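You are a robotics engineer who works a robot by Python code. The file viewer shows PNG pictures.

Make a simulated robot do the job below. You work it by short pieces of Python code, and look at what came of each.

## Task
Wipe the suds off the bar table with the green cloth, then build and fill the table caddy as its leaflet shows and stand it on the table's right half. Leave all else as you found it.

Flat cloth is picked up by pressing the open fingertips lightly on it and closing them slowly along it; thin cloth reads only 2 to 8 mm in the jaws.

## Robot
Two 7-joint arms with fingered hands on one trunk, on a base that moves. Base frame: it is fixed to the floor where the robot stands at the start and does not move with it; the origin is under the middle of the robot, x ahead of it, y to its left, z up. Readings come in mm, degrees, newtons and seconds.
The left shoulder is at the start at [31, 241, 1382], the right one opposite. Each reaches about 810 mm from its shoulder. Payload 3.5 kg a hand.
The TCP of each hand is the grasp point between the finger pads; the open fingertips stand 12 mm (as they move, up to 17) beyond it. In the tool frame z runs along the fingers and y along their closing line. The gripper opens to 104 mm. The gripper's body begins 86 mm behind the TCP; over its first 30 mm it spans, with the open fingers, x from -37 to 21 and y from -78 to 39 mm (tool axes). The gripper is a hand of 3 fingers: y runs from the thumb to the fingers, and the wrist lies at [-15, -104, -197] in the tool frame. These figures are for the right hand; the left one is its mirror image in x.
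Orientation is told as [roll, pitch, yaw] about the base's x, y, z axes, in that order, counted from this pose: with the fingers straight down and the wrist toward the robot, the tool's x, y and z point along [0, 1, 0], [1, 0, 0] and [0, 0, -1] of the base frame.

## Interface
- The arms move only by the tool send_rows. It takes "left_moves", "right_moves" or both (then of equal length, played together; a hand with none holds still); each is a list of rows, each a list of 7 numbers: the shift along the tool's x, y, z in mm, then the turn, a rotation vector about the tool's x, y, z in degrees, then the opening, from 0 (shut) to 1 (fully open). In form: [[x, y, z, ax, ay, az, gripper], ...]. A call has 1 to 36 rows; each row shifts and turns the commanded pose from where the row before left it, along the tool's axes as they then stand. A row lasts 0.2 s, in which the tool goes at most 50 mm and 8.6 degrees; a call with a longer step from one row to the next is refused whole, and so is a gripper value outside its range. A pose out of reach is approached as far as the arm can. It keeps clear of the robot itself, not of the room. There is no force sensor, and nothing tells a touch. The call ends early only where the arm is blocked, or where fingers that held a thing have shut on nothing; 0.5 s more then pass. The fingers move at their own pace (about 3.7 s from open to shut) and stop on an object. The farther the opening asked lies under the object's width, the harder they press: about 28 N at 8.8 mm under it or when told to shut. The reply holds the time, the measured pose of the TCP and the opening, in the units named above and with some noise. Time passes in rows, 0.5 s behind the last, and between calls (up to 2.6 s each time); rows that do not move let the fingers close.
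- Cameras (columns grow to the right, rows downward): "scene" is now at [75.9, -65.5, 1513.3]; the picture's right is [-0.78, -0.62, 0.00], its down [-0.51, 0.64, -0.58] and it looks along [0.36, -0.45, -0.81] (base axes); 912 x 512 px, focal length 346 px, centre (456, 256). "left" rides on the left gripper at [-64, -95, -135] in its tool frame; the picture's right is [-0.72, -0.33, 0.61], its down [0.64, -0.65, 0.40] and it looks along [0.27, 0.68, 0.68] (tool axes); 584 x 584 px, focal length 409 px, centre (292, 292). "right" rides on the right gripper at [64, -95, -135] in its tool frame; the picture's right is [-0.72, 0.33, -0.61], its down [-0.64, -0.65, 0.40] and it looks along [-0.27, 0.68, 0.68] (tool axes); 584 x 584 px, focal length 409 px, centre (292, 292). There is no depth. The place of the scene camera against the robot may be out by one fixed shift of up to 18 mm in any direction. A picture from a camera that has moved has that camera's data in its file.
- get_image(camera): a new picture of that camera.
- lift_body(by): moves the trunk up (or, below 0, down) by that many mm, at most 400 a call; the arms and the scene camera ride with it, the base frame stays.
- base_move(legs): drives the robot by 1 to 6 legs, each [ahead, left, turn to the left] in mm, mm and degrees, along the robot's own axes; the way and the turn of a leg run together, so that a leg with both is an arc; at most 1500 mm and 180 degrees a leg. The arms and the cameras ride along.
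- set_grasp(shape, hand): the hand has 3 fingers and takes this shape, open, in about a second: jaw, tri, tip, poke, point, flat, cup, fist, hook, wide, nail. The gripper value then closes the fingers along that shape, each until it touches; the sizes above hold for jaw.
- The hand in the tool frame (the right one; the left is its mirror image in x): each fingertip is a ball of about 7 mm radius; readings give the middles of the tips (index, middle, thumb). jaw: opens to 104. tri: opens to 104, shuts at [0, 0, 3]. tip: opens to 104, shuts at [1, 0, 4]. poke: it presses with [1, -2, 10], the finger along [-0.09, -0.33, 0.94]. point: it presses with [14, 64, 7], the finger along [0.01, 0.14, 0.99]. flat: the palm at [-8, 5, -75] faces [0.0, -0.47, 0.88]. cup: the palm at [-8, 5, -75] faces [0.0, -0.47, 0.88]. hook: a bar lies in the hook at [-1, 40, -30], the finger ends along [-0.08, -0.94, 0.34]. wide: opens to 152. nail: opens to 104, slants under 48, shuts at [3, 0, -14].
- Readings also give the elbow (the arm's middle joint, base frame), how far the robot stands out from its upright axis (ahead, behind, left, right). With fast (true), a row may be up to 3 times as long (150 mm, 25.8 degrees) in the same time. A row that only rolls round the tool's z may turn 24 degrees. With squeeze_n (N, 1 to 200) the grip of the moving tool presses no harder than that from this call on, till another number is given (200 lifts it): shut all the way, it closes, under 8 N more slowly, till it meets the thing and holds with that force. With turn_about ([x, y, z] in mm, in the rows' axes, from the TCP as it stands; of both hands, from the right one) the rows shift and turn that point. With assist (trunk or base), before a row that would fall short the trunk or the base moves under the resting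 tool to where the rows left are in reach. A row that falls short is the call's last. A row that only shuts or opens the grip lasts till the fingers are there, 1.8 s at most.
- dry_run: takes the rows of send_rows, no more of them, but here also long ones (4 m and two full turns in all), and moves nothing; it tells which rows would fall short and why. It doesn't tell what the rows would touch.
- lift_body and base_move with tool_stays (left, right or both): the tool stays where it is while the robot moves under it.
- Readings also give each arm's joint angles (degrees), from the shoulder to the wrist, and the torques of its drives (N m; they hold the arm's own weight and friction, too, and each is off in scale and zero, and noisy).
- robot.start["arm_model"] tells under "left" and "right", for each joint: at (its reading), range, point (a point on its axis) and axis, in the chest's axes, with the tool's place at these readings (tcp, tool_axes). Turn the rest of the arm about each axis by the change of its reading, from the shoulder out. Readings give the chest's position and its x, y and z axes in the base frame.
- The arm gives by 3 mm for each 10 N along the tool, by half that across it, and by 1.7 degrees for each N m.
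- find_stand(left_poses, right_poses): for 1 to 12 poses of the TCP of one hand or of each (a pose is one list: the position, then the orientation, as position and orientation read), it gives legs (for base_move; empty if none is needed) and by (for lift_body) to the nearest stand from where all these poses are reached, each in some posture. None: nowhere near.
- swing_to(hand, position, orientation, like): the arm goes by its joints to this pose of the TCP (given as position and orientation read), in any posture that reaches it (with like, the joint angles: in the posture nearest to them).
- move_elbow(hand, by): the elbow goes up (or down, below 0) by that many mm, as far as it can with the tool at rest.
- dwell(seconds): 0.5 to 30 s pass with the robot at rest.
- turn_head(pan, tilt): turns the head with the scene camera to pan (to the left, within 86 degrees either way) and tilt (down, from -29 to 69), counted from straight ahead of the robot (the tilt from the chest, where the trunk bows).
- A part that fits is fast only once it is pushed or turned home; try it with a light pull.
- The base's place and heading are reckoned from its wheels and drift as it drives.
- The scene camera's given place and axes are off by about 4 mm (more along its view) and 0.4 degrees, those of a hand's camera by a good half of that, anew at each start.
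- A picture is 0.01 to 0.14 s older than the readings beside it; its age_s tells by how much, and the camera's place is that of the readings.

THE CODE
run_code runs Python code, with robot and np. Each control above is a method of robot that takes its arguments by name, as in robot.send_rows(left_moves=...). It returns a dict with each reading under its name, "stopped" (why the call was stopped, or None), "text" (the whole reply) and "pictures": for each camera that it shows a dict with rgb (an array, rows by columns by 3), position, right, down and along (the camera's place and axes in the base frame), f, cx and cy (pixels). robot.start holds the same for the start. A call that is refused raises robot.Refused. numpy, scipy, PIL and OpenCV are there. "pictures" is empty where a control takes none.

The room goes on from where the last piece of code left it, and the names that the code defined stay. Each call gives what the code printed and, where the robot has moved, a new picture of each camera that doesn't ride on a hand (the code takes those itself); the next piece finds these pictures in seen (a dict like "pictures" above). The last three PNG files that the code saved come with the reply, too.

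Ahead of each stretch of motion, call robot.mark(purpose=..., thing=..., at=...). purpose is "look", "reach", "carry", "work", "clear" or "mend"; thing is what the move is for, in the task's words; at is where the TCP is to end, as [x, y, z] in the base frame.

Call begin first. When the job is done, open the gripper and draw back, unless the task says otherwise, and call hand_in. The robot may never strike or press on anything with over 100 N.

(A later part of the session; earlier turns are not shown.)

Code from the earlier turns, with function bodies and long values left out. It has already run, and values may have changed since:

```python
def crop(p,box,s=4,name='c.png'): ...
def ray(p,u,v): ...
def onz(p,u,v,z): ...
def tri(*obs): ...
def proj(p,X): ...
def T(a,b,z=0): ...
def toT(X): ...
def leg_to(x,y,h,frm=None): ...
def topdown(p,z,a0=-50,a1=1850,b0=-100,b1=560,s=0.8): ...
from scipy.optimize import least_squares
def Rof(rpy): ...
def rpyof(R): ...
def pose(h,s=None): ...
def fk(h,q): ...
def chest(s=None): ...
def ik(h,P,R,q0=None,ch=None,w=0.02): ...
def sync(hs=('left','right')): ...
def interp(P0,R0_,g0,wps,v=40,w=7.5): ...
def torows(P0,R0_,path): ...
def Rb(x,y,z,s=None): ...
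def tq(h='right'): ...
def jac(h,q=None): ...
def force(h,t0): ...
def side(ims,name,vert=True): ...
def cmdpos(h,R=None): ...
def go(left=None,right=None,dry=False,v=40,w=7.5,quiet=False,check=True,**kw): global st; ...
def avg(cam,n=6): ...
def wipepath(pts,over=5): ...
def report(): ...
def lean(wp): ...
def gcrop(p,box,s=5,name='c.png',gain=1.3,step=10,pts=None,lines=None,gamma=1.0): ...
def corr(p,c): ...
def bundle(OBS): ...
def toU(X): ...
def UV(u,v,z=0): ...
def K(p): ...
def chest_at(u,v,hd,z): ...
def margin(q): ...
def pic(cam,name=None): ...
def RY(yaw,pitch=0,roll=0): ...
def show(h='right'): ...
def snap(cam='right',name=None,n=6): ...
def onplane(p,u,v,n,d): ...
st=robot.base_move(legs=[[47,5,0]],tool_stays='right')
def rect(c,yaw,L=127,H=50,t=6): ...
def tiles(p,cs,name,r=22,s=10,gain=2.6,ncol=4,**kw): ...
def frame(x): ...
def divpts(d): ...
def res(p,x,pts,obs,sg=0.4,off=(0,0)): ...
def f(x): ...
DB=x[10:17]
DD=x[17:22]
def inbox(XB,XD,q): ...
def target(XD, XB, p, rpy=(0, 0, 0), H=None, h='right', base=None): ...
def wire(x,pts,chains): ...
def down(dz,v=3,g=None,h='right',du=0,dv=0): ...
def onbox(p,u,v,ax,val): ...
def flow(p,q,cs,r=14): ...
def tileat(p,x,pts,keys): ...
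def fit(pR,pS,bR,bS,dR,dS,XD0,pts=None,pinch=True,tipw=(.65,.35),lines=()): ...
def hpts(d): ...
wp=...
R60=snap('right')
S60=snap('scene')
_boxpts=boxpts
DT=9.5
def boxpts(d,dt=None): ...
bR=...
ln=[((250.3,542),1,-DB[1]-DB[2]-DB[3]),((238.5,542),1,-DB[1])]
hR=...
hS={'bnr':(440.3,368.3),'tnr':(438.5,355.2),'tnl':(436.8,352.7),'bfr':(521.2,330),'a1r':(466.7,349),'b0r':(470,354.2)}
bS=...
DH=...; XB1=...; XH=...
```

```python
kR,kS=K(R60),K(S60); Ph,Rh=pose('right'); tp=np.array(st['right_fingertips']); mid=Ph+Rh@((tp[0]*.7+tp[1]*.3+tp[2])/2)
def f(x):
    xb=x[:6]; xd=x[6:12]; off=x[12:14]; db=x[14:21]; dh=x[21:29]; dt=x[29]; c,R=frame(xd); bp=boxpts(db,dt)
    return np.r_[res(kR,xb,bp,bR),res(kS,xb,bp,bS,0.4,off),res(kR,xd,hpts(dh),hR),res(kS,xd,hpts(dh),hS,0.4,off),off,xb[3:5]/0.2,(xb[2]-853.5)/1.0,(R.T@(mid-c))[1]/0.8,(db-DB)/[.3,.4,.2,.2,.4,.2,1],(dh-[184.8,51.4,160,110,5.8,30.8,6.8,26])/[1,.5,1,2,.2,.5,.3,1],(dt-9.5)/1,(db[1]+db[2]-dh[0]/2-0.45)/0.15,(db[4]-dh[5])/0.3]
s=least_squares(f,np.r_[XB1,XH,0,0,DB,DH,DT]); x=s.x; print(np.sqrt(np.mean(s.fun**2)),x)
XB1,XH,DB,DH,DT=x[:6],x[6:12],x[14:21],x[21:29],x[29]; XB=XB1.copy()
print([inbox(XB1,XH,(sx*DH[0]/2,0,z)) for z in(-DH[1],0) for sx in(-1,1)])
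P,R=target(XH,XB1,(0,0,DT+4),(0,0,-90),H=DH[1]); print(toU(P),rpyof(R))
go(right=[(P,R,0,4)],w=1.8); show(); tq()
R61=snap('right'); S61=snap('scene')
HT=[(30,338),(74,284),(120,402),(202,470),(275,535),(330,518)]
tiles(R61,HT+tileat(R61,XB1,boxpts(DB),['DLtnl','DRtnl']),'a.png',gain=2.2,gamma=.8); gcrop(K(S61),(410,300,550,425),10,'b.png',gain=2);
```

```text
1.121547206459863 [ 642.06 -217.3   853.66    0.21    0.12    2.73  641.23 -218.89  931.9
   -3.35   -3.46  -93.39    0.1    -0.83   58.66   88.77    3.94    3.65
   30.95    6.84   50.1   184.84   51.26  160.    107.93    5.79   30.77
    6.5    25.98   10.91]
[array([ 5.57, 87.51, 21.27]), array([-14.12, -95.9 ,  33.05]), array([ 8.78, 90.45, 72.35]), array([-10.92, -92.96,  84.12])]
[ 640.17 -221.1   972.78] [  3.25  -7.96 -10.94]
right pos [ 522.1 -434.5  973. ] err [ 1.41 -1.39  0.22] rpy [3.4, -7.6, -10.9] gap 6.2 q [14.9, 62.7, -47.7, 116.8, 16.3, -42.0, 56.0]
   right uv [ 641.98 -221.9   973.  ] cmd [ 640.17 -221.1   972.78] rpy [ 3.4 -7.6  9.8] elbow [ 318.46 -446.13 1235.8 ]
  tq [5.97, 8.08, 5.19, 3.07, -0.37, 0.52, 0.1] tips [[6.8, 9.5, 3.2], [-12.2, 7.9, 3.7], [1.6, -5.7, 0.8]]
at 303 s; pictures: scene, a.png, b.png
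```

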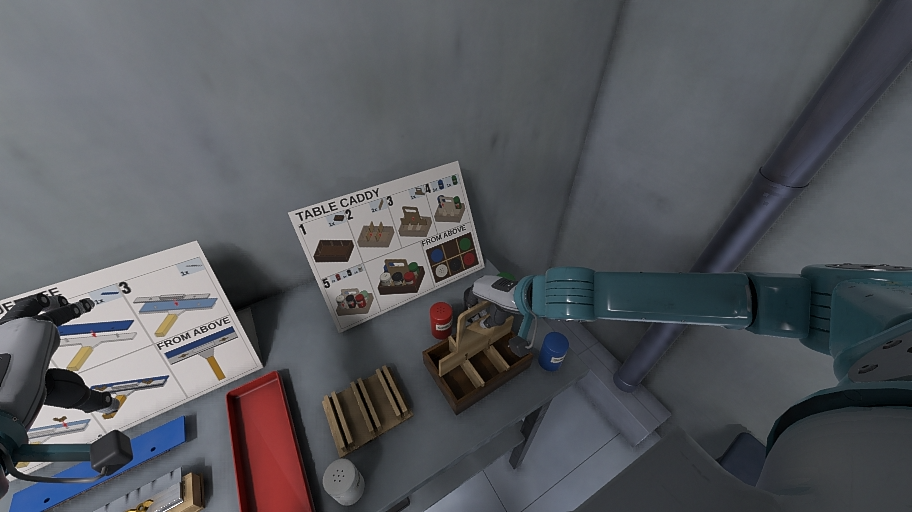

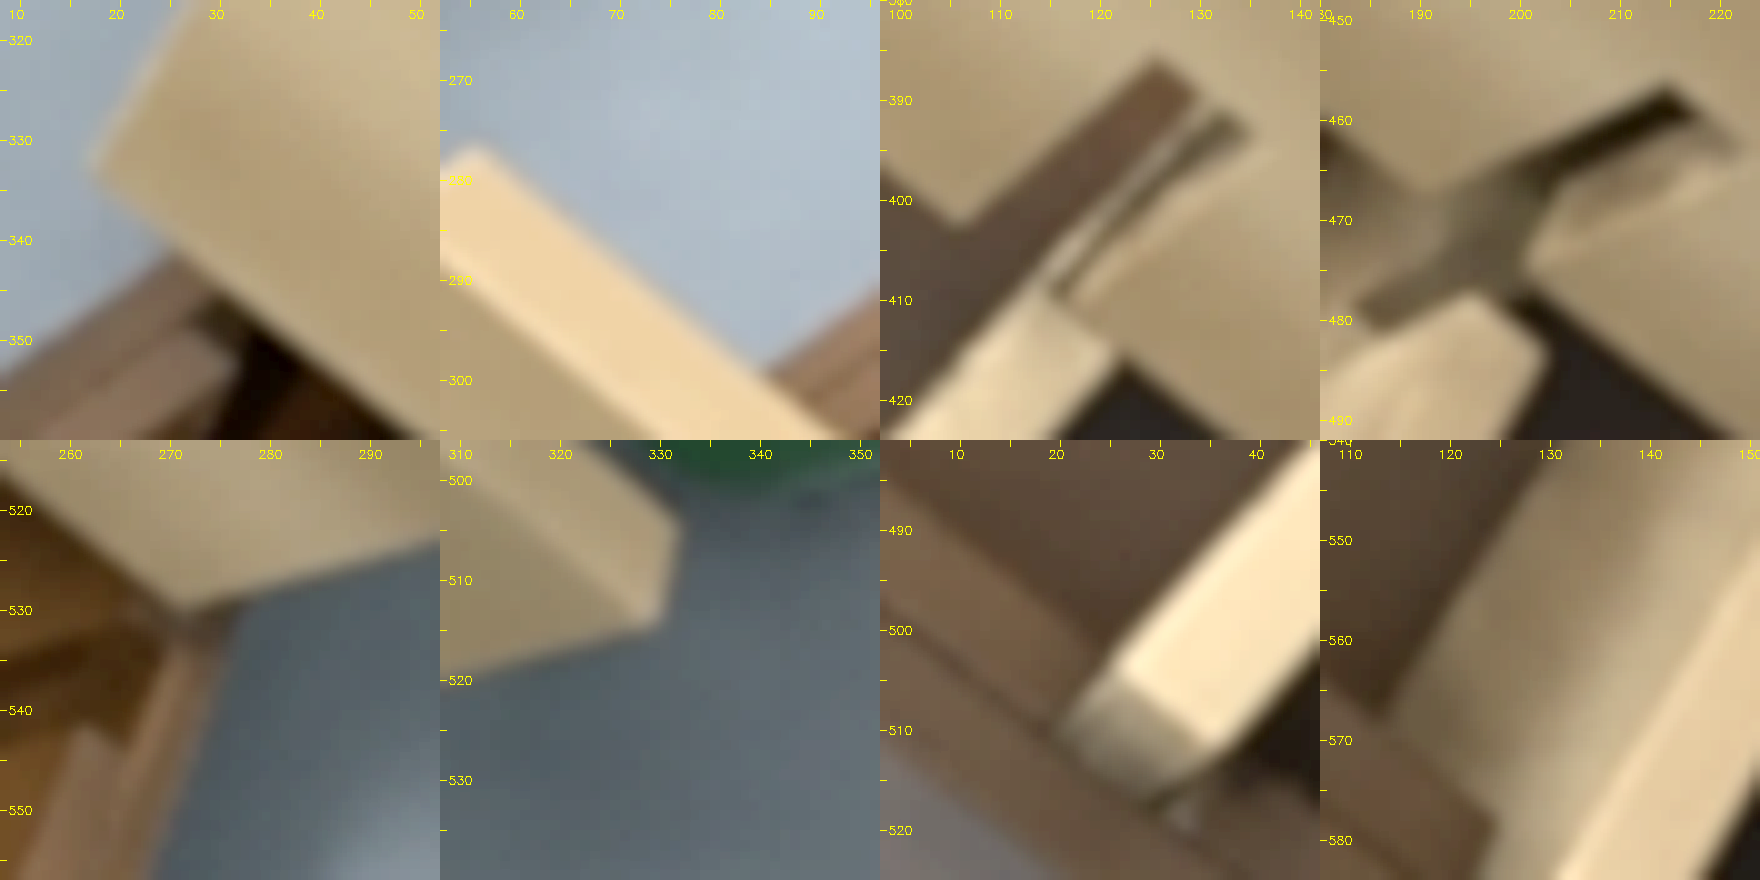

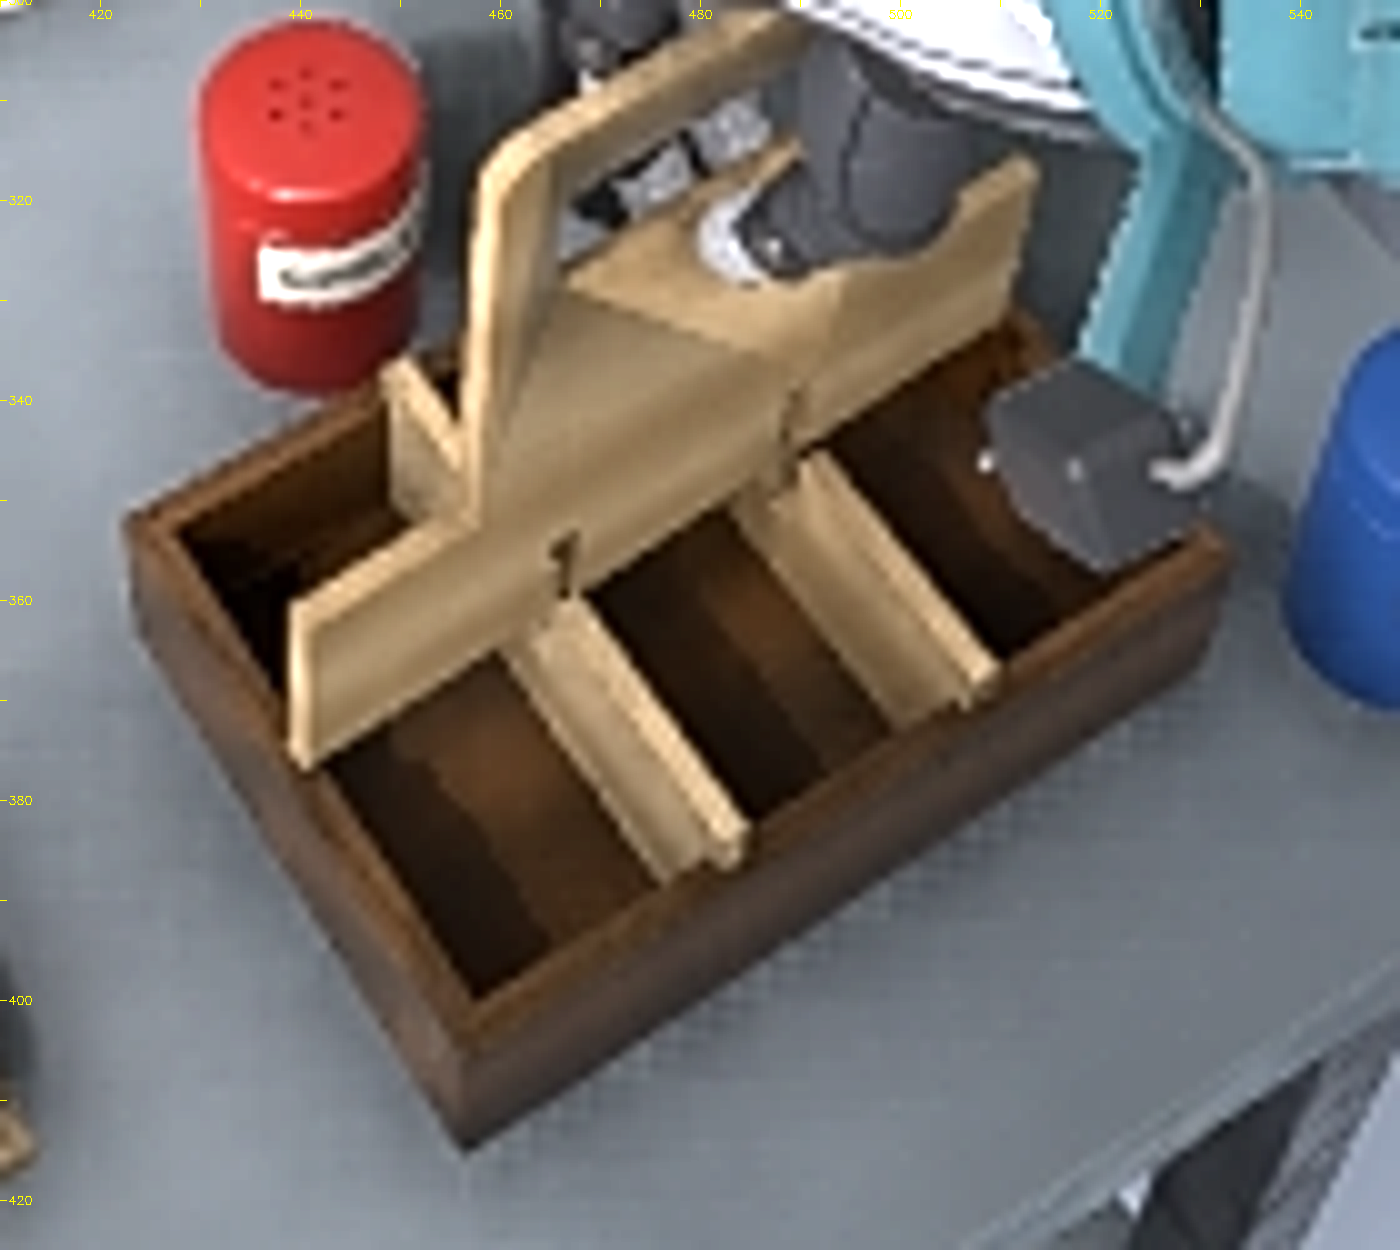

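```python
bR={'Lno':(27.3,348.5),'Lni':(33,352.7),'DLsnr':(122,415.3),'DLsnl':(113,409),'DLtnl':(25.3,503.8),'DLtnr':(35.8,512),'DRsnl':(195,476.6),'DRsnr':(203.2,483),'Rni':(261,541.5),'Rno':(265,544.5)}
hR={'bnr':(16,333),'tnl':(55.7,275.3),'a0r':(106,403.3),'a1r':(125.7,385),'b0r':(115,410.7),'b1r':(135,393),'c0r':(191.5,468.7),'d0r':(199.8,475.3),'c1r':(214.7,455.7),'d1r':(223.5,463),'bfr':(271.7,530.7),'tfr':(330,515),'tfl':(332.3,504.5)}
hS={'bnr':(440.3,377.3),'tnl':(438.7,360.3),'tnr':(440.5,362.7),'tfl':(512,315.3),'tfr':(513.8,317),'bfr':(511,331.7)}
XB1,XH=fit(R61,S61,bR,bS,hR,hS,XH,pts=hpts(DH))
def hrep(): print([inbox(XB1,XH,(x,0,z)) for x,z in[(-DH[0]/2,-DH[1]),(-DH[5],-DH[1]),(DH[5],-DH[1]),(DH[0]/2,-DH[1]),(0,50)]])
hrep()
```

```text
rms 1.2 max 5.5 box [ 642.19 -218.25  853.36   -0.1     0.08    2.74] part [ 640.68 -214.87  921.38   -1.46    2.58  -84.  ] off [-0.32 -0.61] [1.35]
[array([-8.06, 97.82, 21.13]), array([-4.55, 36.33, 18.26]), array([ -1.05, -25.04,  15.39]), array([  2.46, -86.52,  12.52]), array([ -0.11,   1.08, 117.95])]
at 303 s; pictures: none, as the robot has not moved
```

```python
P,R=target(XH,XB1,(0,0,DT+1.5),(0,0,-90),H=DH[1]); print(toU(P),rpyof(R))
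go(right=[(P,R,0,2.5)],w=1.5); show(); tq()
R62=snap('right'); S62=snap('scene')
HT=[(24,338),(52,280),(120,402),(202,470),(272,532),(330,510)]
tiles(R62,HT+tileat(R62,XB1,boxpts(DB),['DLtnl','DRtnl']),'a.png',gain=2.2,gamma=.8); gcrop(K(S62),(410,300,550,425),10,'b.png',gain=2);
```

```text
[ 640.04 -221.98  968.63] [  0.46  -9.16 -13.81]
right pos [ 520.  -434.7  968.8] err [-0.26 -0.81  0.17] rpy [0.5, -8.9, -13.6] gap 6.2 q [12.4, 60.1, -46.4, 117.9, 8.7, -47.2, 59.6]
   right uv [ 640.09 -222.83  968.8 ] cmd [ 640.04 -221.98  968.63] rpy [ 0.5 -8.9  7.1] elbow [ 314.75 -440.58 1222.4 ]
  tq [6.45, 6.91, 4.64, 3.2, -0.54, 0.36, 0.05] tips [[6.8, 9.5, 3.2], [-12.2, 7.9, 3.7], [1.6, -5.7, 0.8]]
at 304 s; pictures: scene, a.png, b.png
```

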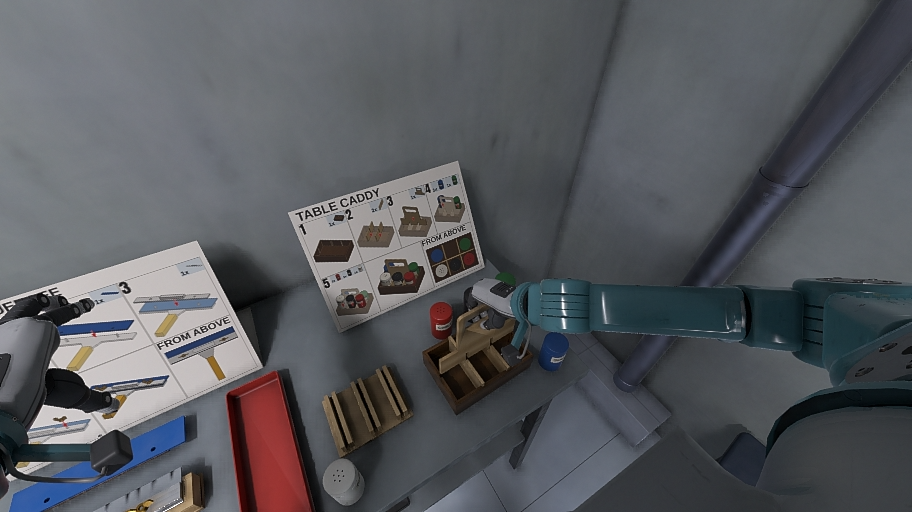

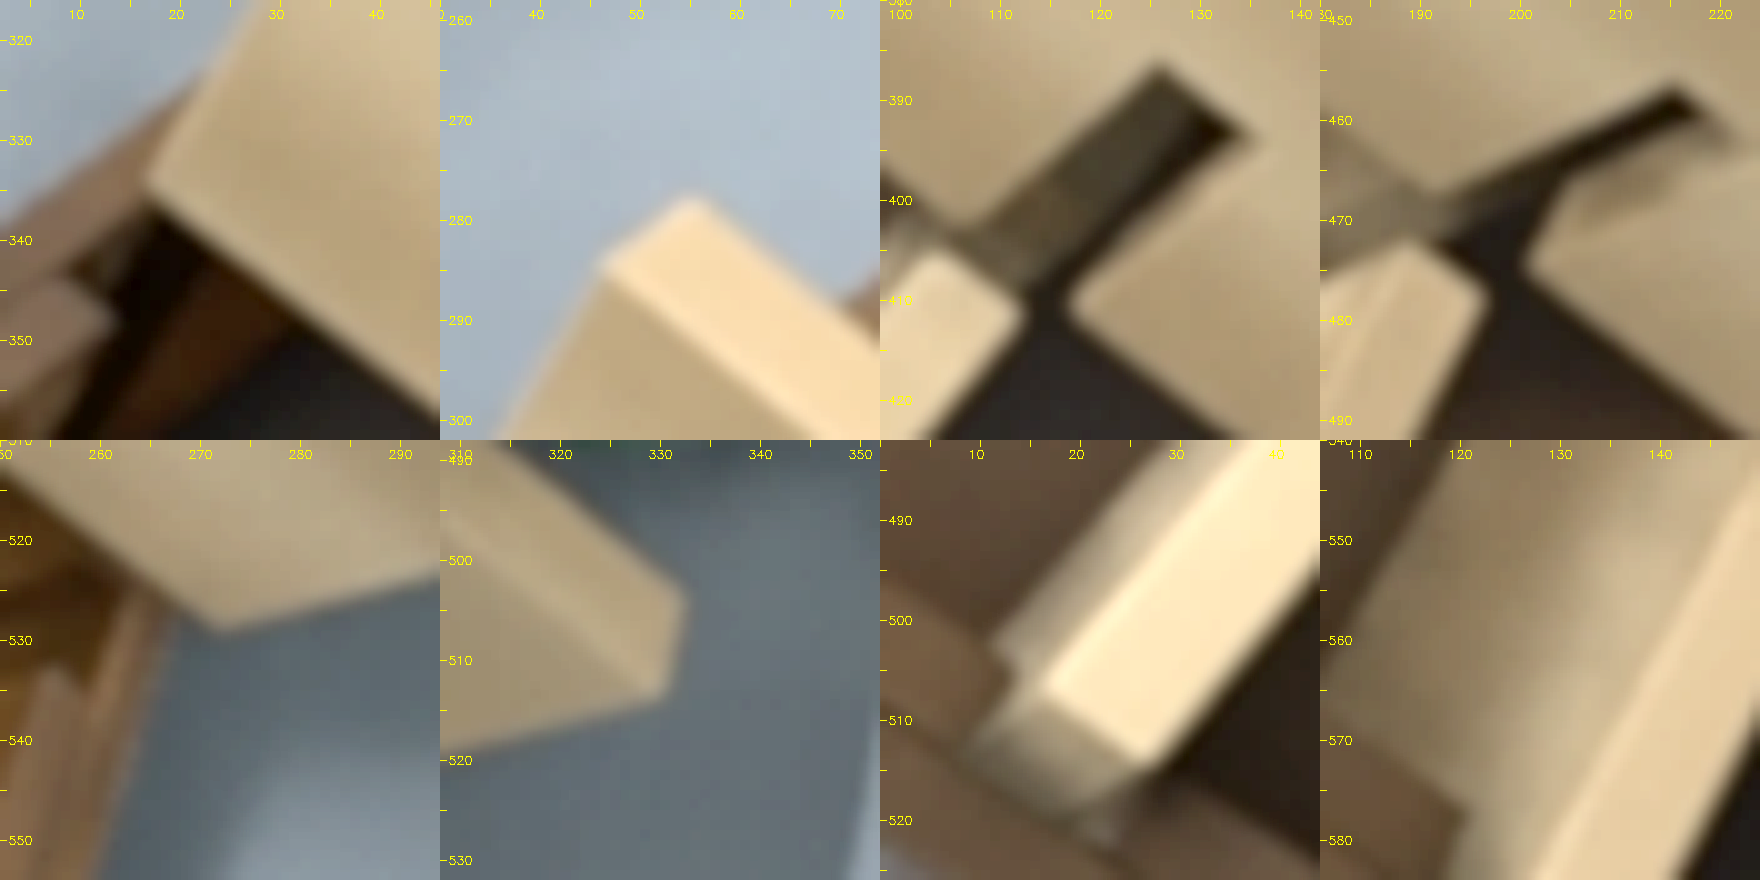

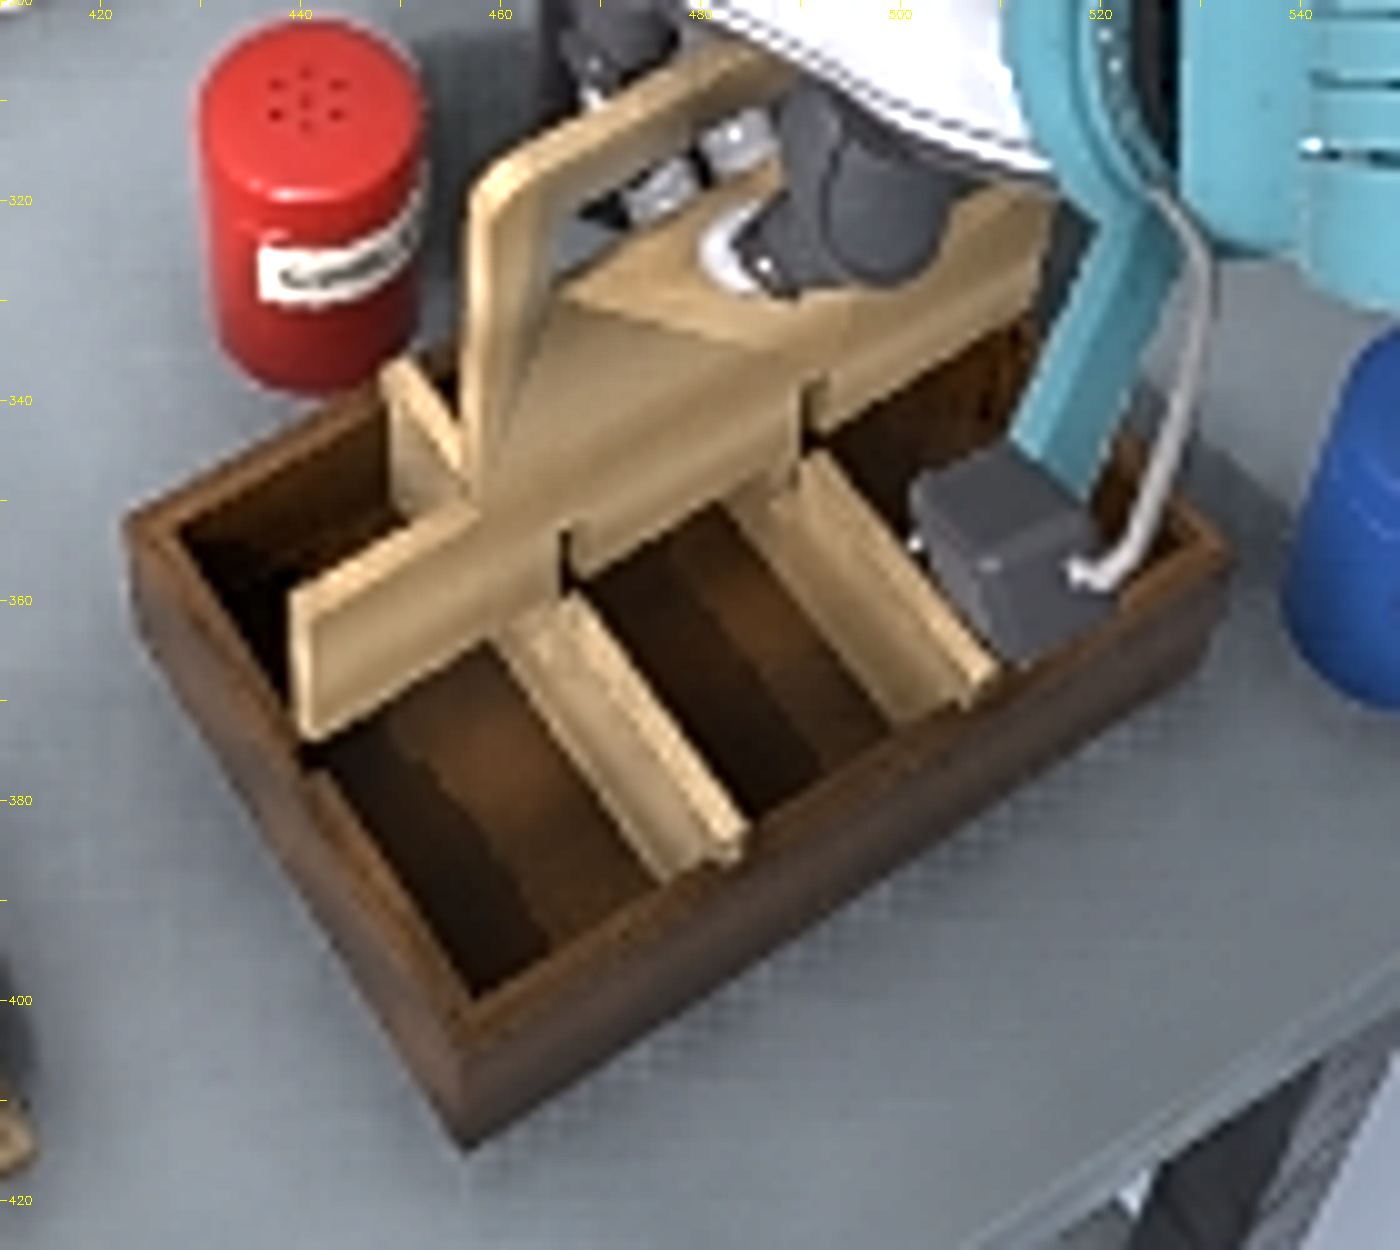

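```python
bR={'Lno':(8.3,343.5),'Lni':(14.7,347.8),'DLsnr':(112.8,411.2),'DLsnl':(103.3,404.2),'DLtnl':(16,507),'DLtnr':(26.7,515.2),'DRsnl':(188.8,471.2),'DRsnr':(197.2,477.2),'Rni':(254.8,532),'Rno':(258.7,535)}
hR={'bnr':(16,335.3),'tnl':(55.3,276.8),'tnr':(45.6,284.3),'a0r':(106.3,403.7),'a1r':(126,385.5),'b0r':(115.8,411),'b1r':(136,393.5),'c0r':(191.7,468.3),'d0r':(199.8,475),'c1r':(215.3,455.7),'d1r':(224,463),'bfr':(272,529.8),'tfr':(330.5,514),'tfl':(333,503.5)}
hS={'bnr':(440.8,374.5),'tnl':(438.7,359),'tnr':(440.7,361.7),'tfr':(516,320),'bfr':(513.2,331)}
XB1,XH=fit(R62,S62,bR,bS,hR,hS,XH,pts=hpts(DH)); hrep()
print(dict(zip(bR,(res(K(R62),XB1,boxpts(DB),bR)*.4).reshape(-1,2).round(1).tolist())))
```

```text
rms 1.7 max 9.9 box [ 641.23 -218.73  853.62   -0.1    -0.01    2.89] part [ 641.61 -219.06  916.48    0.28   -0.35  -86.79] off [-0.88 -0.61] [0.47]
[array([ 0.09, 91.74, 11.19]), array([ 0.44, 30.09, 11.47]), array([  0.79, -31.45,  11.74]), array([  1.13, -93.1 ,  12.02]), array([  0.13,  -0.23, 112.86])]
{'Lno': [-0.1, -0.2], 'Lni': [-0.3, 0.3], 'DLsnr': [-0.3, -0.2], 'DLsnl': [1.0, 0.3], 'DLtnl': [0.0, 0.4], 'DLtnr': [0.4, -0.4], 'DRsnl': [0.8, -0.5], 'DRsnr': [-0.2, -0.7], 'Rni': [-0.7, 0.1], 'Rno': [-0.1, 0.6]}
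at 304 s; pictures: none, as the robot has not moved
```

```python
robot.mark(purpose='work',thing='caddy handle',at=UV(640,-222,915).tolist())
TF=np.array(st['right_joint torques'])
P1,R1=target(XH,XB1,(0,0,11.3),(0,0,-90),H=DH[1]); P,R=target(XH,XB1,(0,0,2),(0,0,-90),H=DH[1])
go(right=[(P1,R1,0,2),(P,R,0,2)],w=1.5); show(); tq(); print(force('right',TF))
R63=snap('right'); S63=snap('scene')
tiles(R63,HT+tileat(R63,XB1,boxpts(DB),['DLtnl','DRtnl']),'a.png',gain=2.2,gamma=.8); gcrop(K(S63),(410,300,550,425),10,'b.png',gain=2);
```

```text
right pos [ 521.1 -434.6  959.4] err [ 0.9  -0.95  0.38] rpy [0.5, -8.9, -14.0] gap 6.2 q [11.5, 58.9, -46.4, 116.5, 7.0, -46.6, 60.2]
   right uv [ 641.08 -222.35  959.4 ] cmd [ 639.9  -221.78  959.02] rpy [ 0.5 -8.9  6.7] elbow [ 310.79 -438.02 1218.1 ]
  tq [5.76, 6.77, 4.64, 2.97, -0.53, 0.45, 0.09] tips [[6.5, 8.4, 2.8], [-12.2, 7.9, 3.7], [1.2, -5.4, 0.6]]
[-1.27 -0.21  1.51]
at 305 s; pictures: scene, a.png, b.png
```

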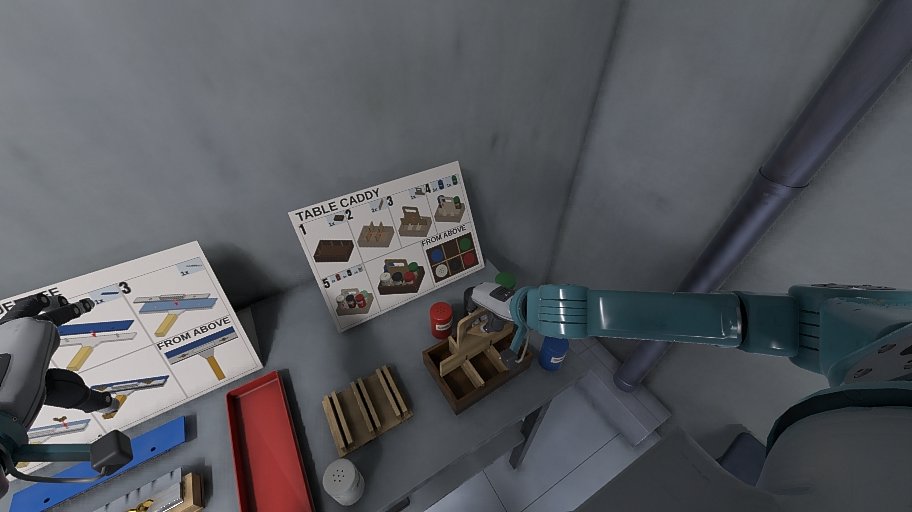

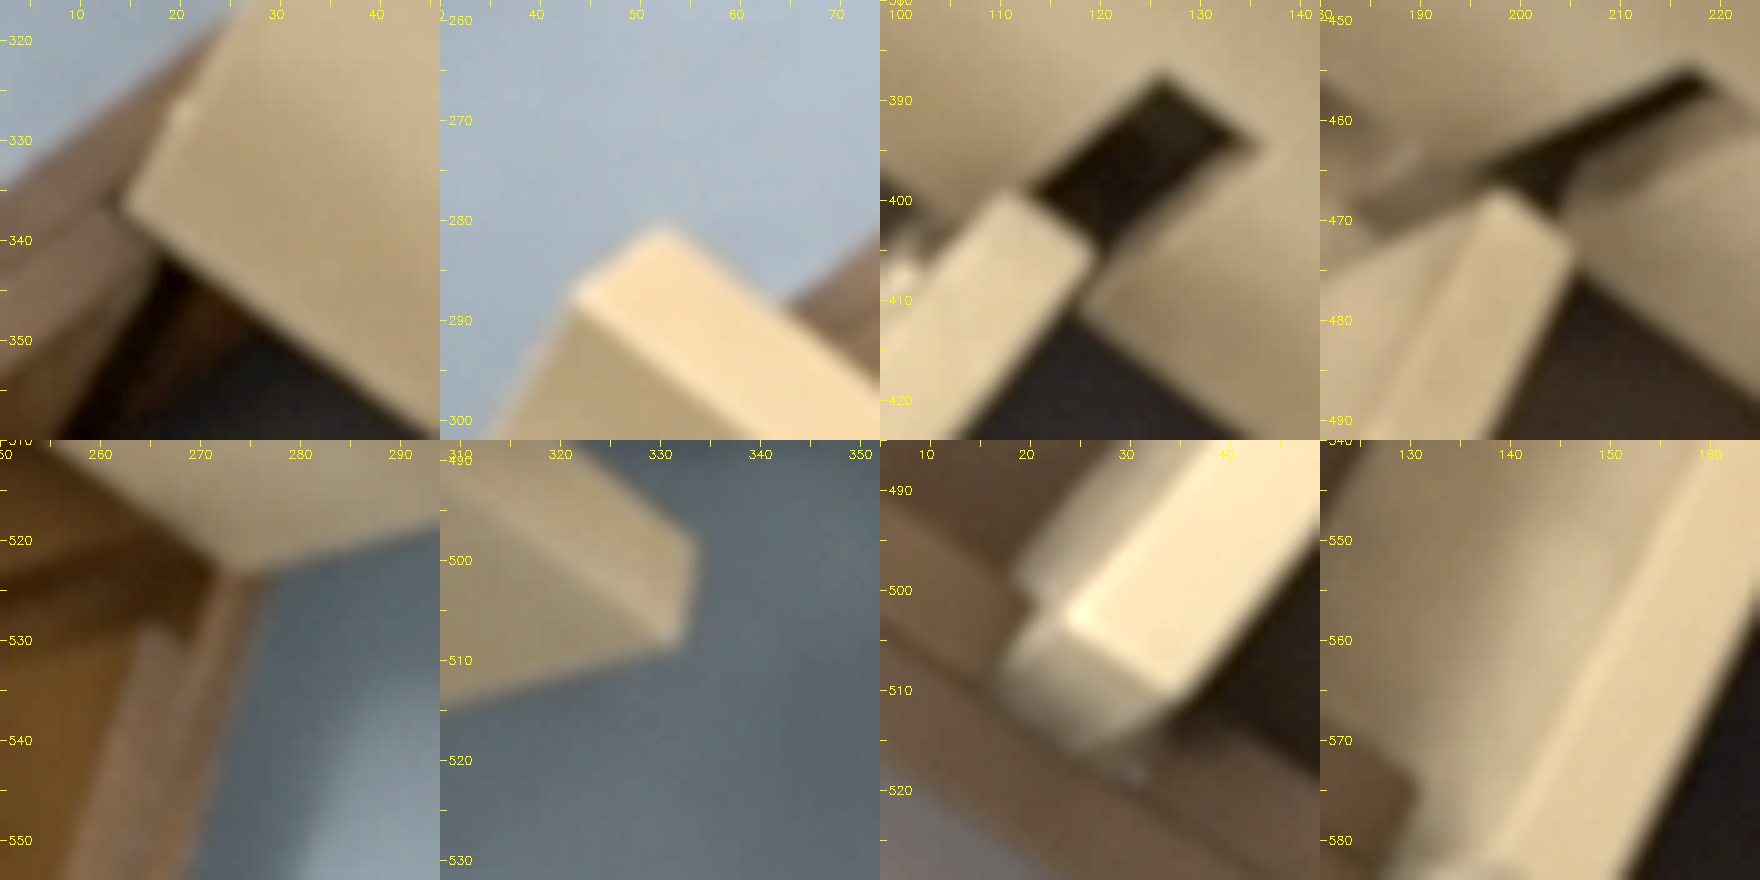

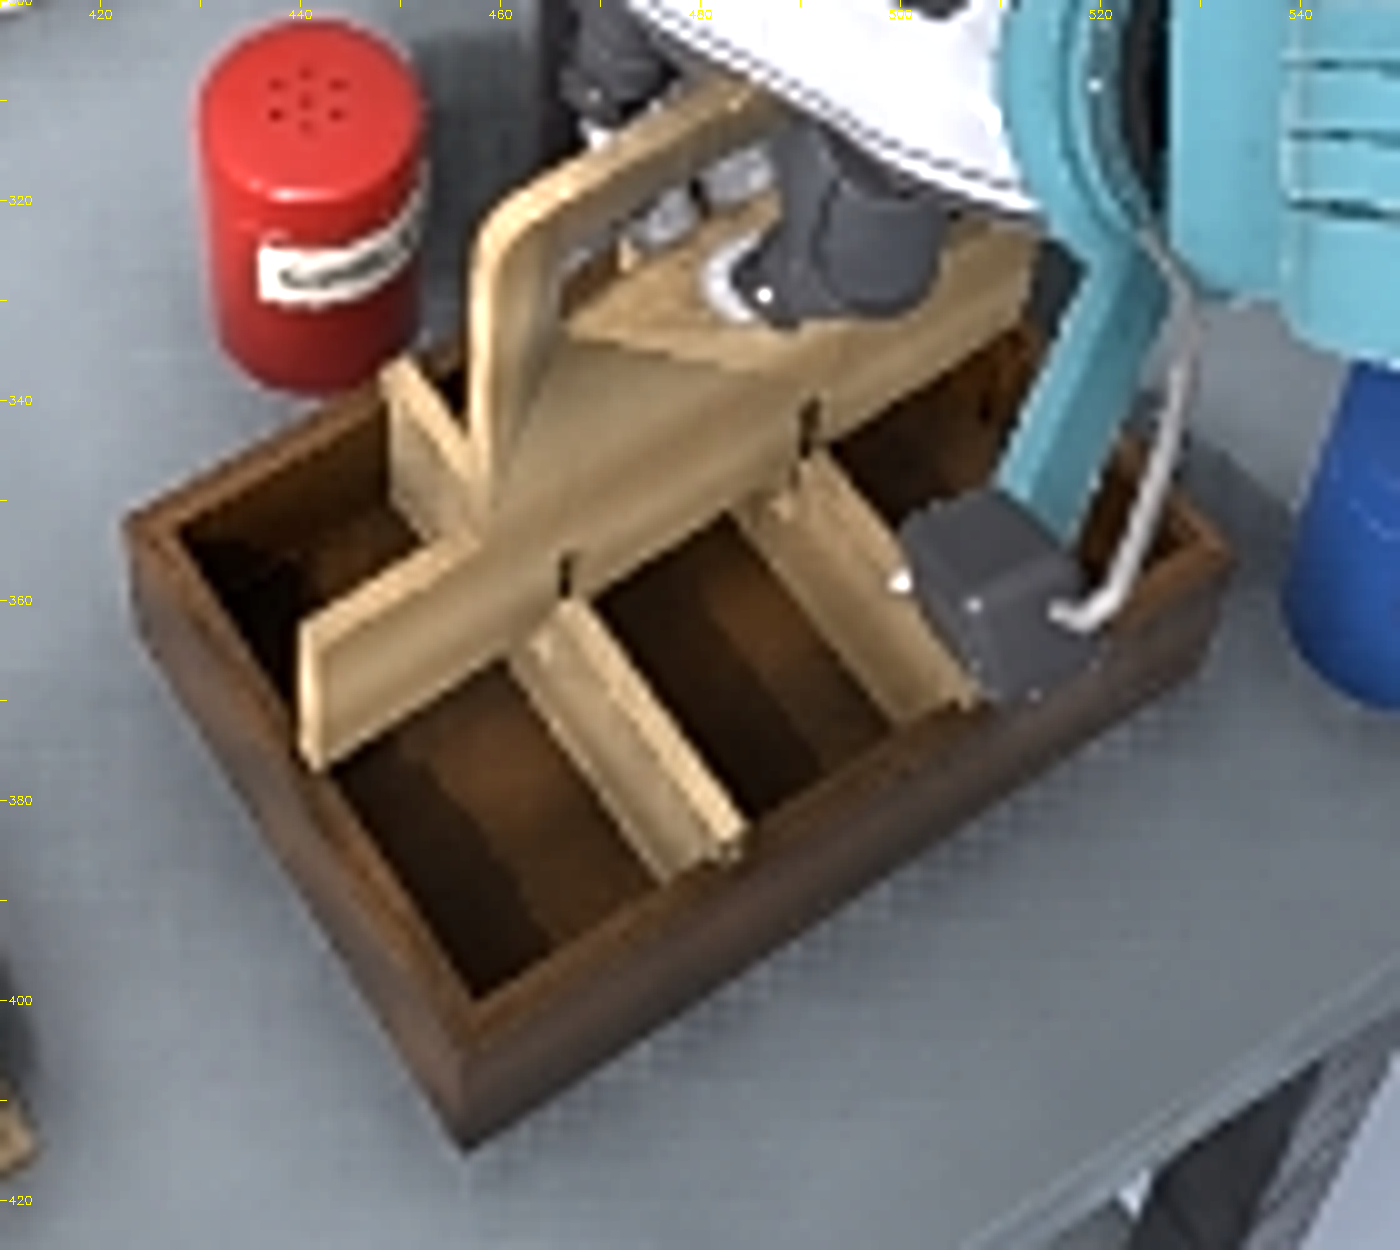

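```python
bR={'DLsnr':(120.3,405.3),'DLsnl':(110.5,398.3),'DLtnl':(23.3,503),'DLtnr':(34.5,511.7),'DRsnl':(197.5,466.5),'DRsnr':(206,473),'Rni':(264.7,528.2),'Rno':(268.6,531.3)}
hR={'bnr':(13.6,337.5),'tnl':(52.3,280),'tnr':(42.6,287.5),'a1r':(126.3,386.3),'b0r':(117.3,410.7),'b1r':(136.7,394.3),'c1r':(217,454),'bfr':(274,524),'tfr':(332,509),'tfl':(334.3,498.3)}
hS={'bnr':(441.5,377.5),'tnl':(439.7,362),'tnr':(441.7,364.5)}
ln=[((2,335.3),1,DB[1]+DB[2]+DB[3]),((20,319.8),1,DB[1]+DB[2]+DB[3]),((2,355),1,DB[1]),((268.3,554),1,-DB[1]-DB[2]-DB[3]),((256,554),1,-DB[1])]
XB1,XH=fit(R63,S63,bR,bS,hR,hS,XH,pts=hpts(DH),lines=ln); hrep()
```

```text
rms 1.47 max 5.1 box [ 641.15 -216.73  853.43   -0.08    0.28    2.83] part [ 641.85 -217.69  906.92    0.97    0.09  -85.38] off [ 0.07 -1.59] [1.72]
[array([-1.39, 91.49,  2.52]), array([ 0.54, 29.88,  2.34]), array([  2.46, -31.64,   2.16]), array([  4.39, -93.26,   1.98]), array([ -0.7 ,  -1.25, 103.48])]
at 305 s; pictures: none, as the robot has not moved
```

```python
P,R=target(XH,XB1,(0,-0.1,1.3),(0.4,0,-90),H=DH[1])
go(right=[(P,R,0,2)],w=1); show(); tq(); print(force('right',TF))
R64=snap('right'); S64=snap('scene')
tiles(R64,HT+tileat(R64,XB1,boxpts(DB),['DLtnl','DRtnl']),'a.png',gain=2.2,gamma=.8); gcrop(K(S64),(410,300,550,425),10,'b.png',gain=2);
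```

```text
right pos [ 521.3 -433.8  958.1] err [ 0.83 -1.31 -0.02] rpy [0.5, -7.6, -16.0] gap 6.9 q [12.3, 57.8, -46.5, 116.5, 8.0, -49.5, 60.2]
   right uv [ 640.98 -221.53  958.1 ] cmd [ 639.74 -220.59  958.12] rpy [ 0.5 -7.6  4.7] elbow [ 314.91 -430.8  1212.9 ]
  tq [6.33, 7.05, 4.52, 3.43, -0.54, 0.31, 0.05] tips [[2.0, 8.6, 2.2], [-12.2, 7.9, 3.7], [-0.7, -6.0, 1.6]]
[ 1.02 -0.1  -0.92]
at 306 s; pictures: scene, a.png, b.png
```

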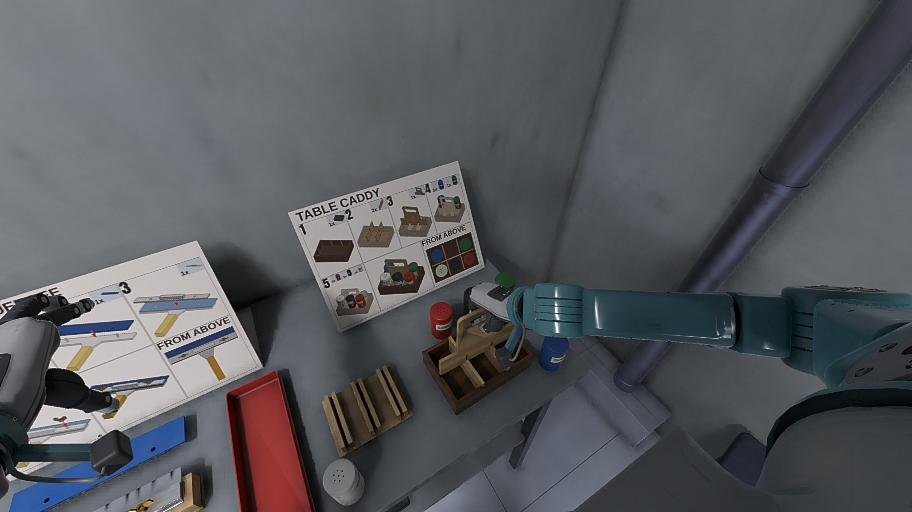

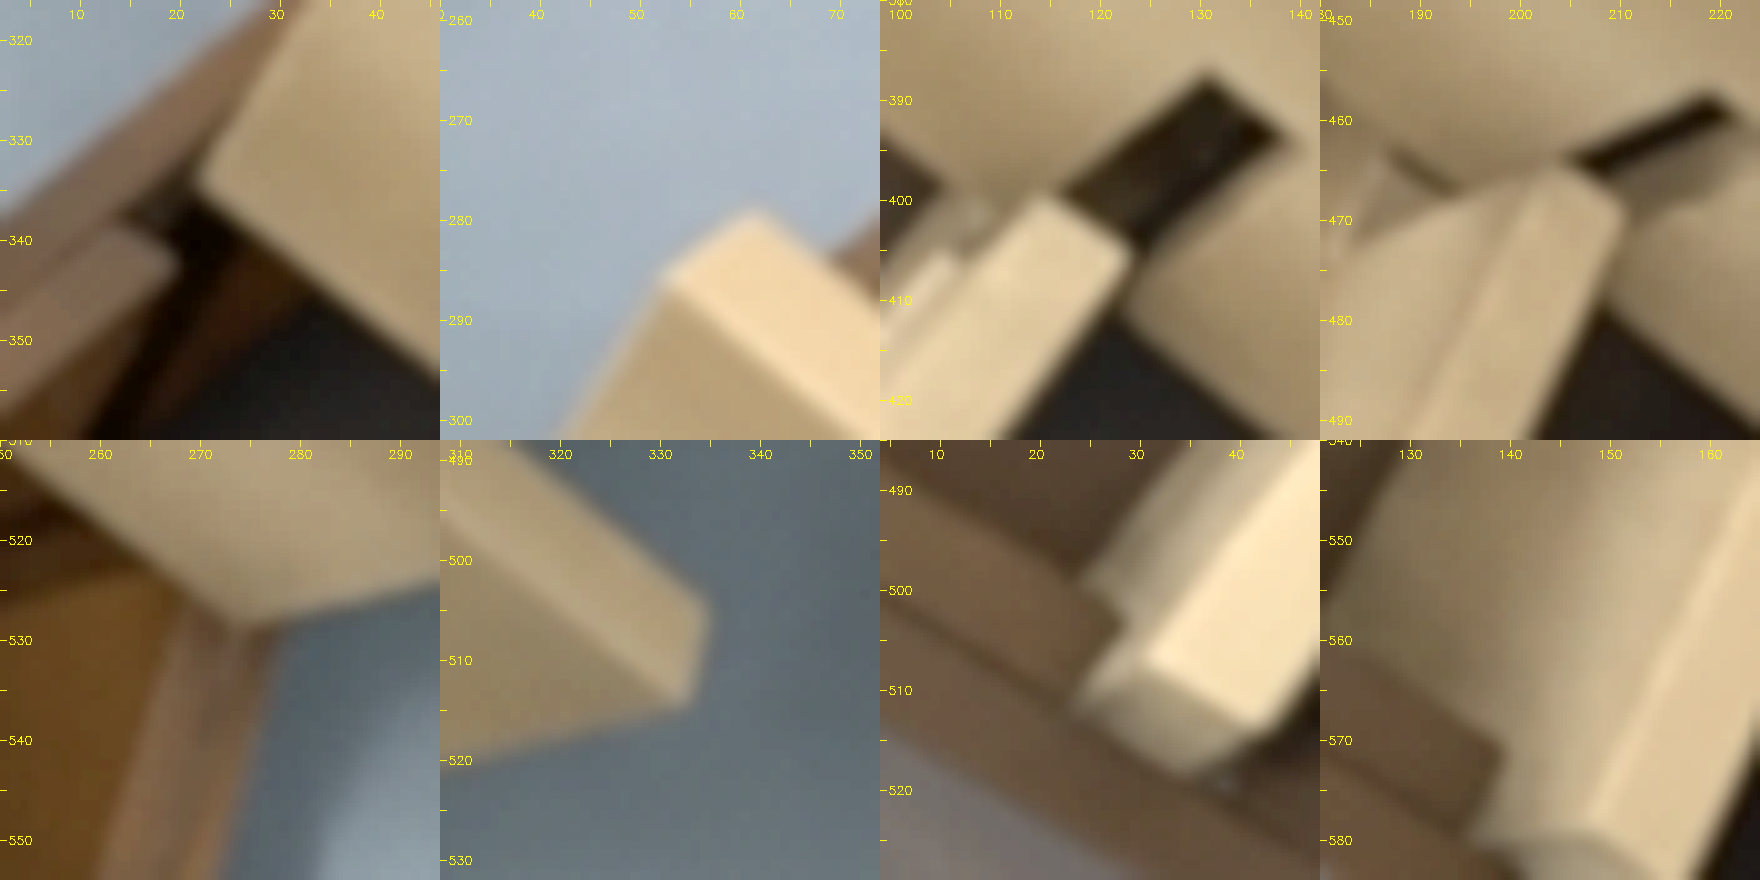

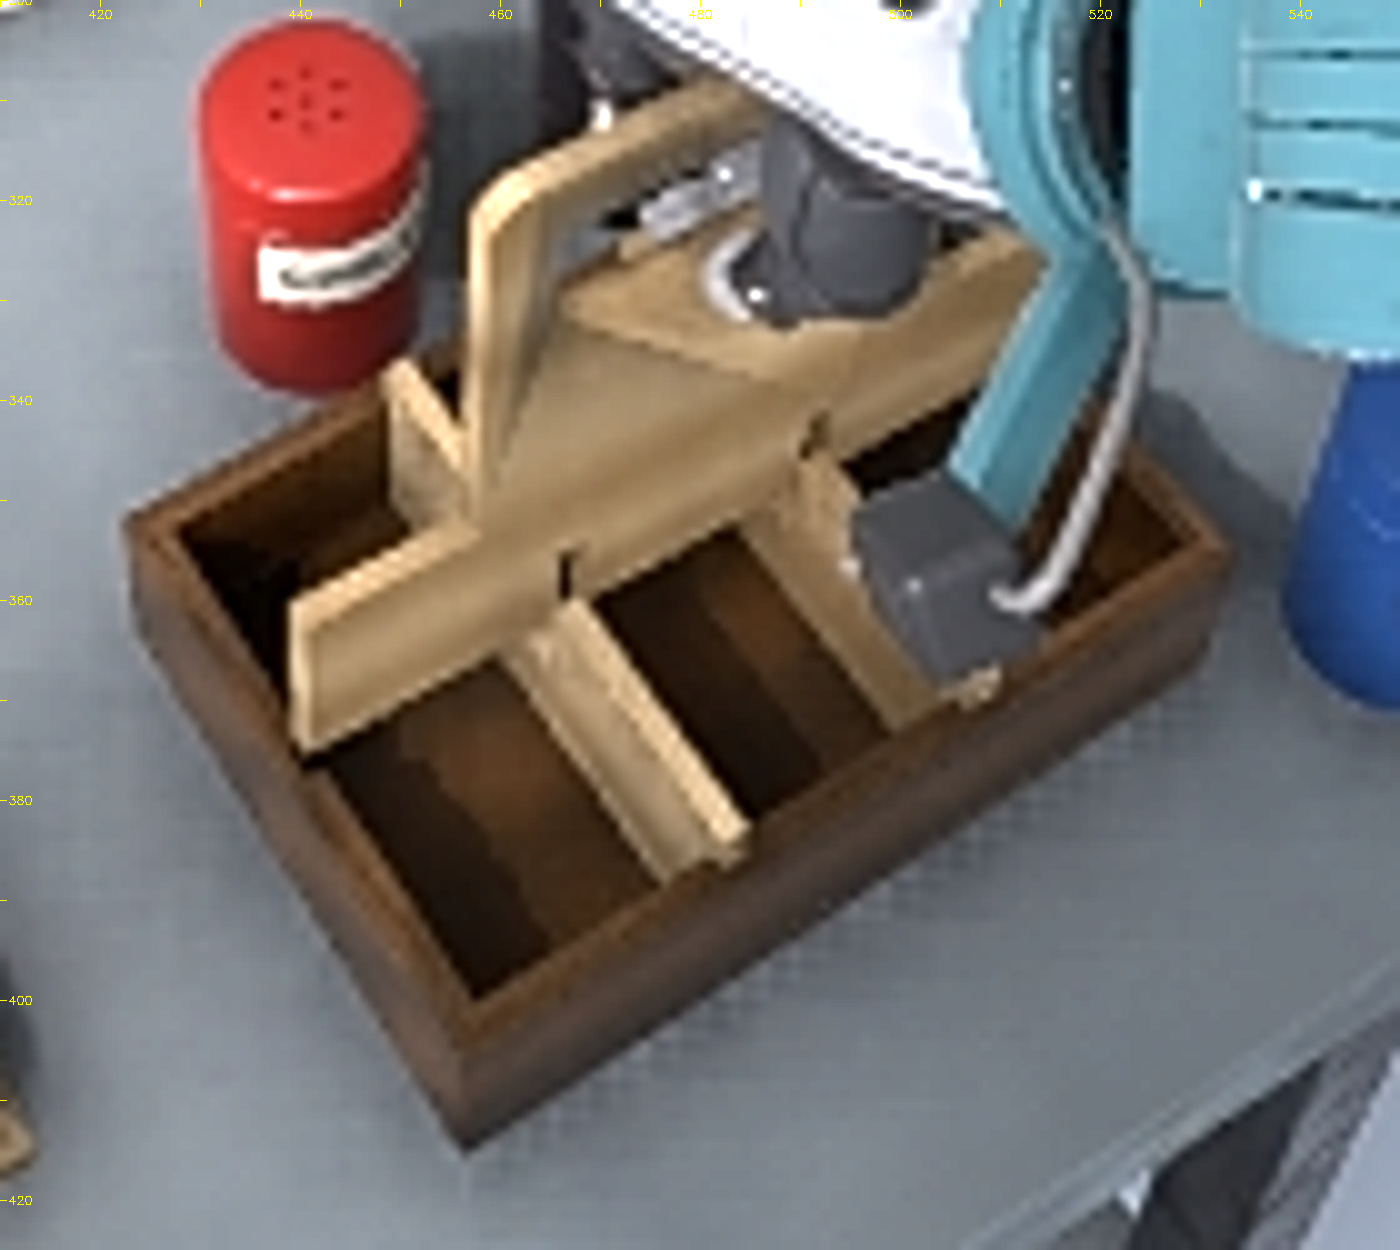

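```python
bR={'Lno':(14,338),'Lni':(20.7,342.3),'DLsnr':(123.8,405.5),'DLsnl':(114,398.3),'DLtnl':(31,507),'DLtnr':(42,514.7),'DRsnl':(202.8,463.5),'DRsnr':(211.2,469.3),'DRtnl':(147.3,578.7)}
hR={'bnr':(20.8,334.7),'tnl':(61.5,278.3),'tnr':(51.8,285.7),'a1r':(130.7,386),'b0r':(121.5,411),'b1r':(140.7,394.3),'c1r':(219,456.3),'bfr':(274.3,529.3),'tfr':(332.8,515.2),'tfl':(335.3,504.8)}
hS={'bnr':(440.5,375.7),'tnl':(438.7,360.3),'tnr':(440.6,362.8)}
ln=[((2,338),1,DB[1]+DB[2]+DB[3]),((27.5,316),1,DB[1]+DB[2]+DB[3]),((2,358.5),1,DB[1]),((271.7,554),1,-DB[1]-DB[2]-DB[3]),((259.5,554),1,-DB[1]),((267.7,526.5),1,-DB[1])]
XB1,XH=fit(R64,S64,bR,bS,hR,hS,XH,pts=hpts(DH),lines=ln); hrep()
```

```text
rms 1.37 max 5.2 box [ 641.27 -218.09  855.7     0.1     0.13    2.69] part [ 641.6  -219.59  908.05   -0.23    0.42  -88.89] off [-0.44 -0.57] [0.9]
[array([ 2.61, 91.26,  1.63]), array([ 0.91, 29.64,  1.27]), array([ -0.78, -31.88,   0.92]), array([ -2.48, -93.51,   0.56]), array([  0.21,  -1.72, 102.35])]
at 306 s; pictures: none, as the robot has not moved
```

```python
P,R=target(XH,XB1,(0,-0.4,1.6),(0,0,-90),H=DH[1])
go(right=[(P,R,0,2),(P,R,0,2)],w=1,squeeze_n=10); show(); tq(); print(force('right',TF))
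R65=snap('right'); S65=snap('scene')
tiles(R65,HT+tileat(R65,XB1,boxpts(DB),['DLtnl','DRtnl']),'a.png',gain=2.2,gamma=.8); gcrop(K(S65),(410,300,550,425),10,'b.png',gain=2);
```

```text
right pos [ 521.4 -431.4  960. ] err [ 0.73 -0.17  1.36] rpy [0.3, -7.9, -14.2] gap 6.9 q [12.4, 58.4, -46.7, 116.7, 8.2, -48.2, 59.3]
   right uv [ 640.23 -219.25  960.  ] cmd [ 639.49 -219.35  958.64] rpy [ 0.3 -7.9  6.5] elbow [ 314.98 -433.55 1216.5 ]
  tq [6.36, 7.65, 4.66, 3.39, -0.47, 0.38, 0.06] tips [[5.2, 8.6, 3.4], [-11.5, 9.7, 2.9], [-3.7, -8.2, 2.1]]
[ 1.17 -0.27 -1.27]
at 307 s; pictures: scene, a.png, b.png
```

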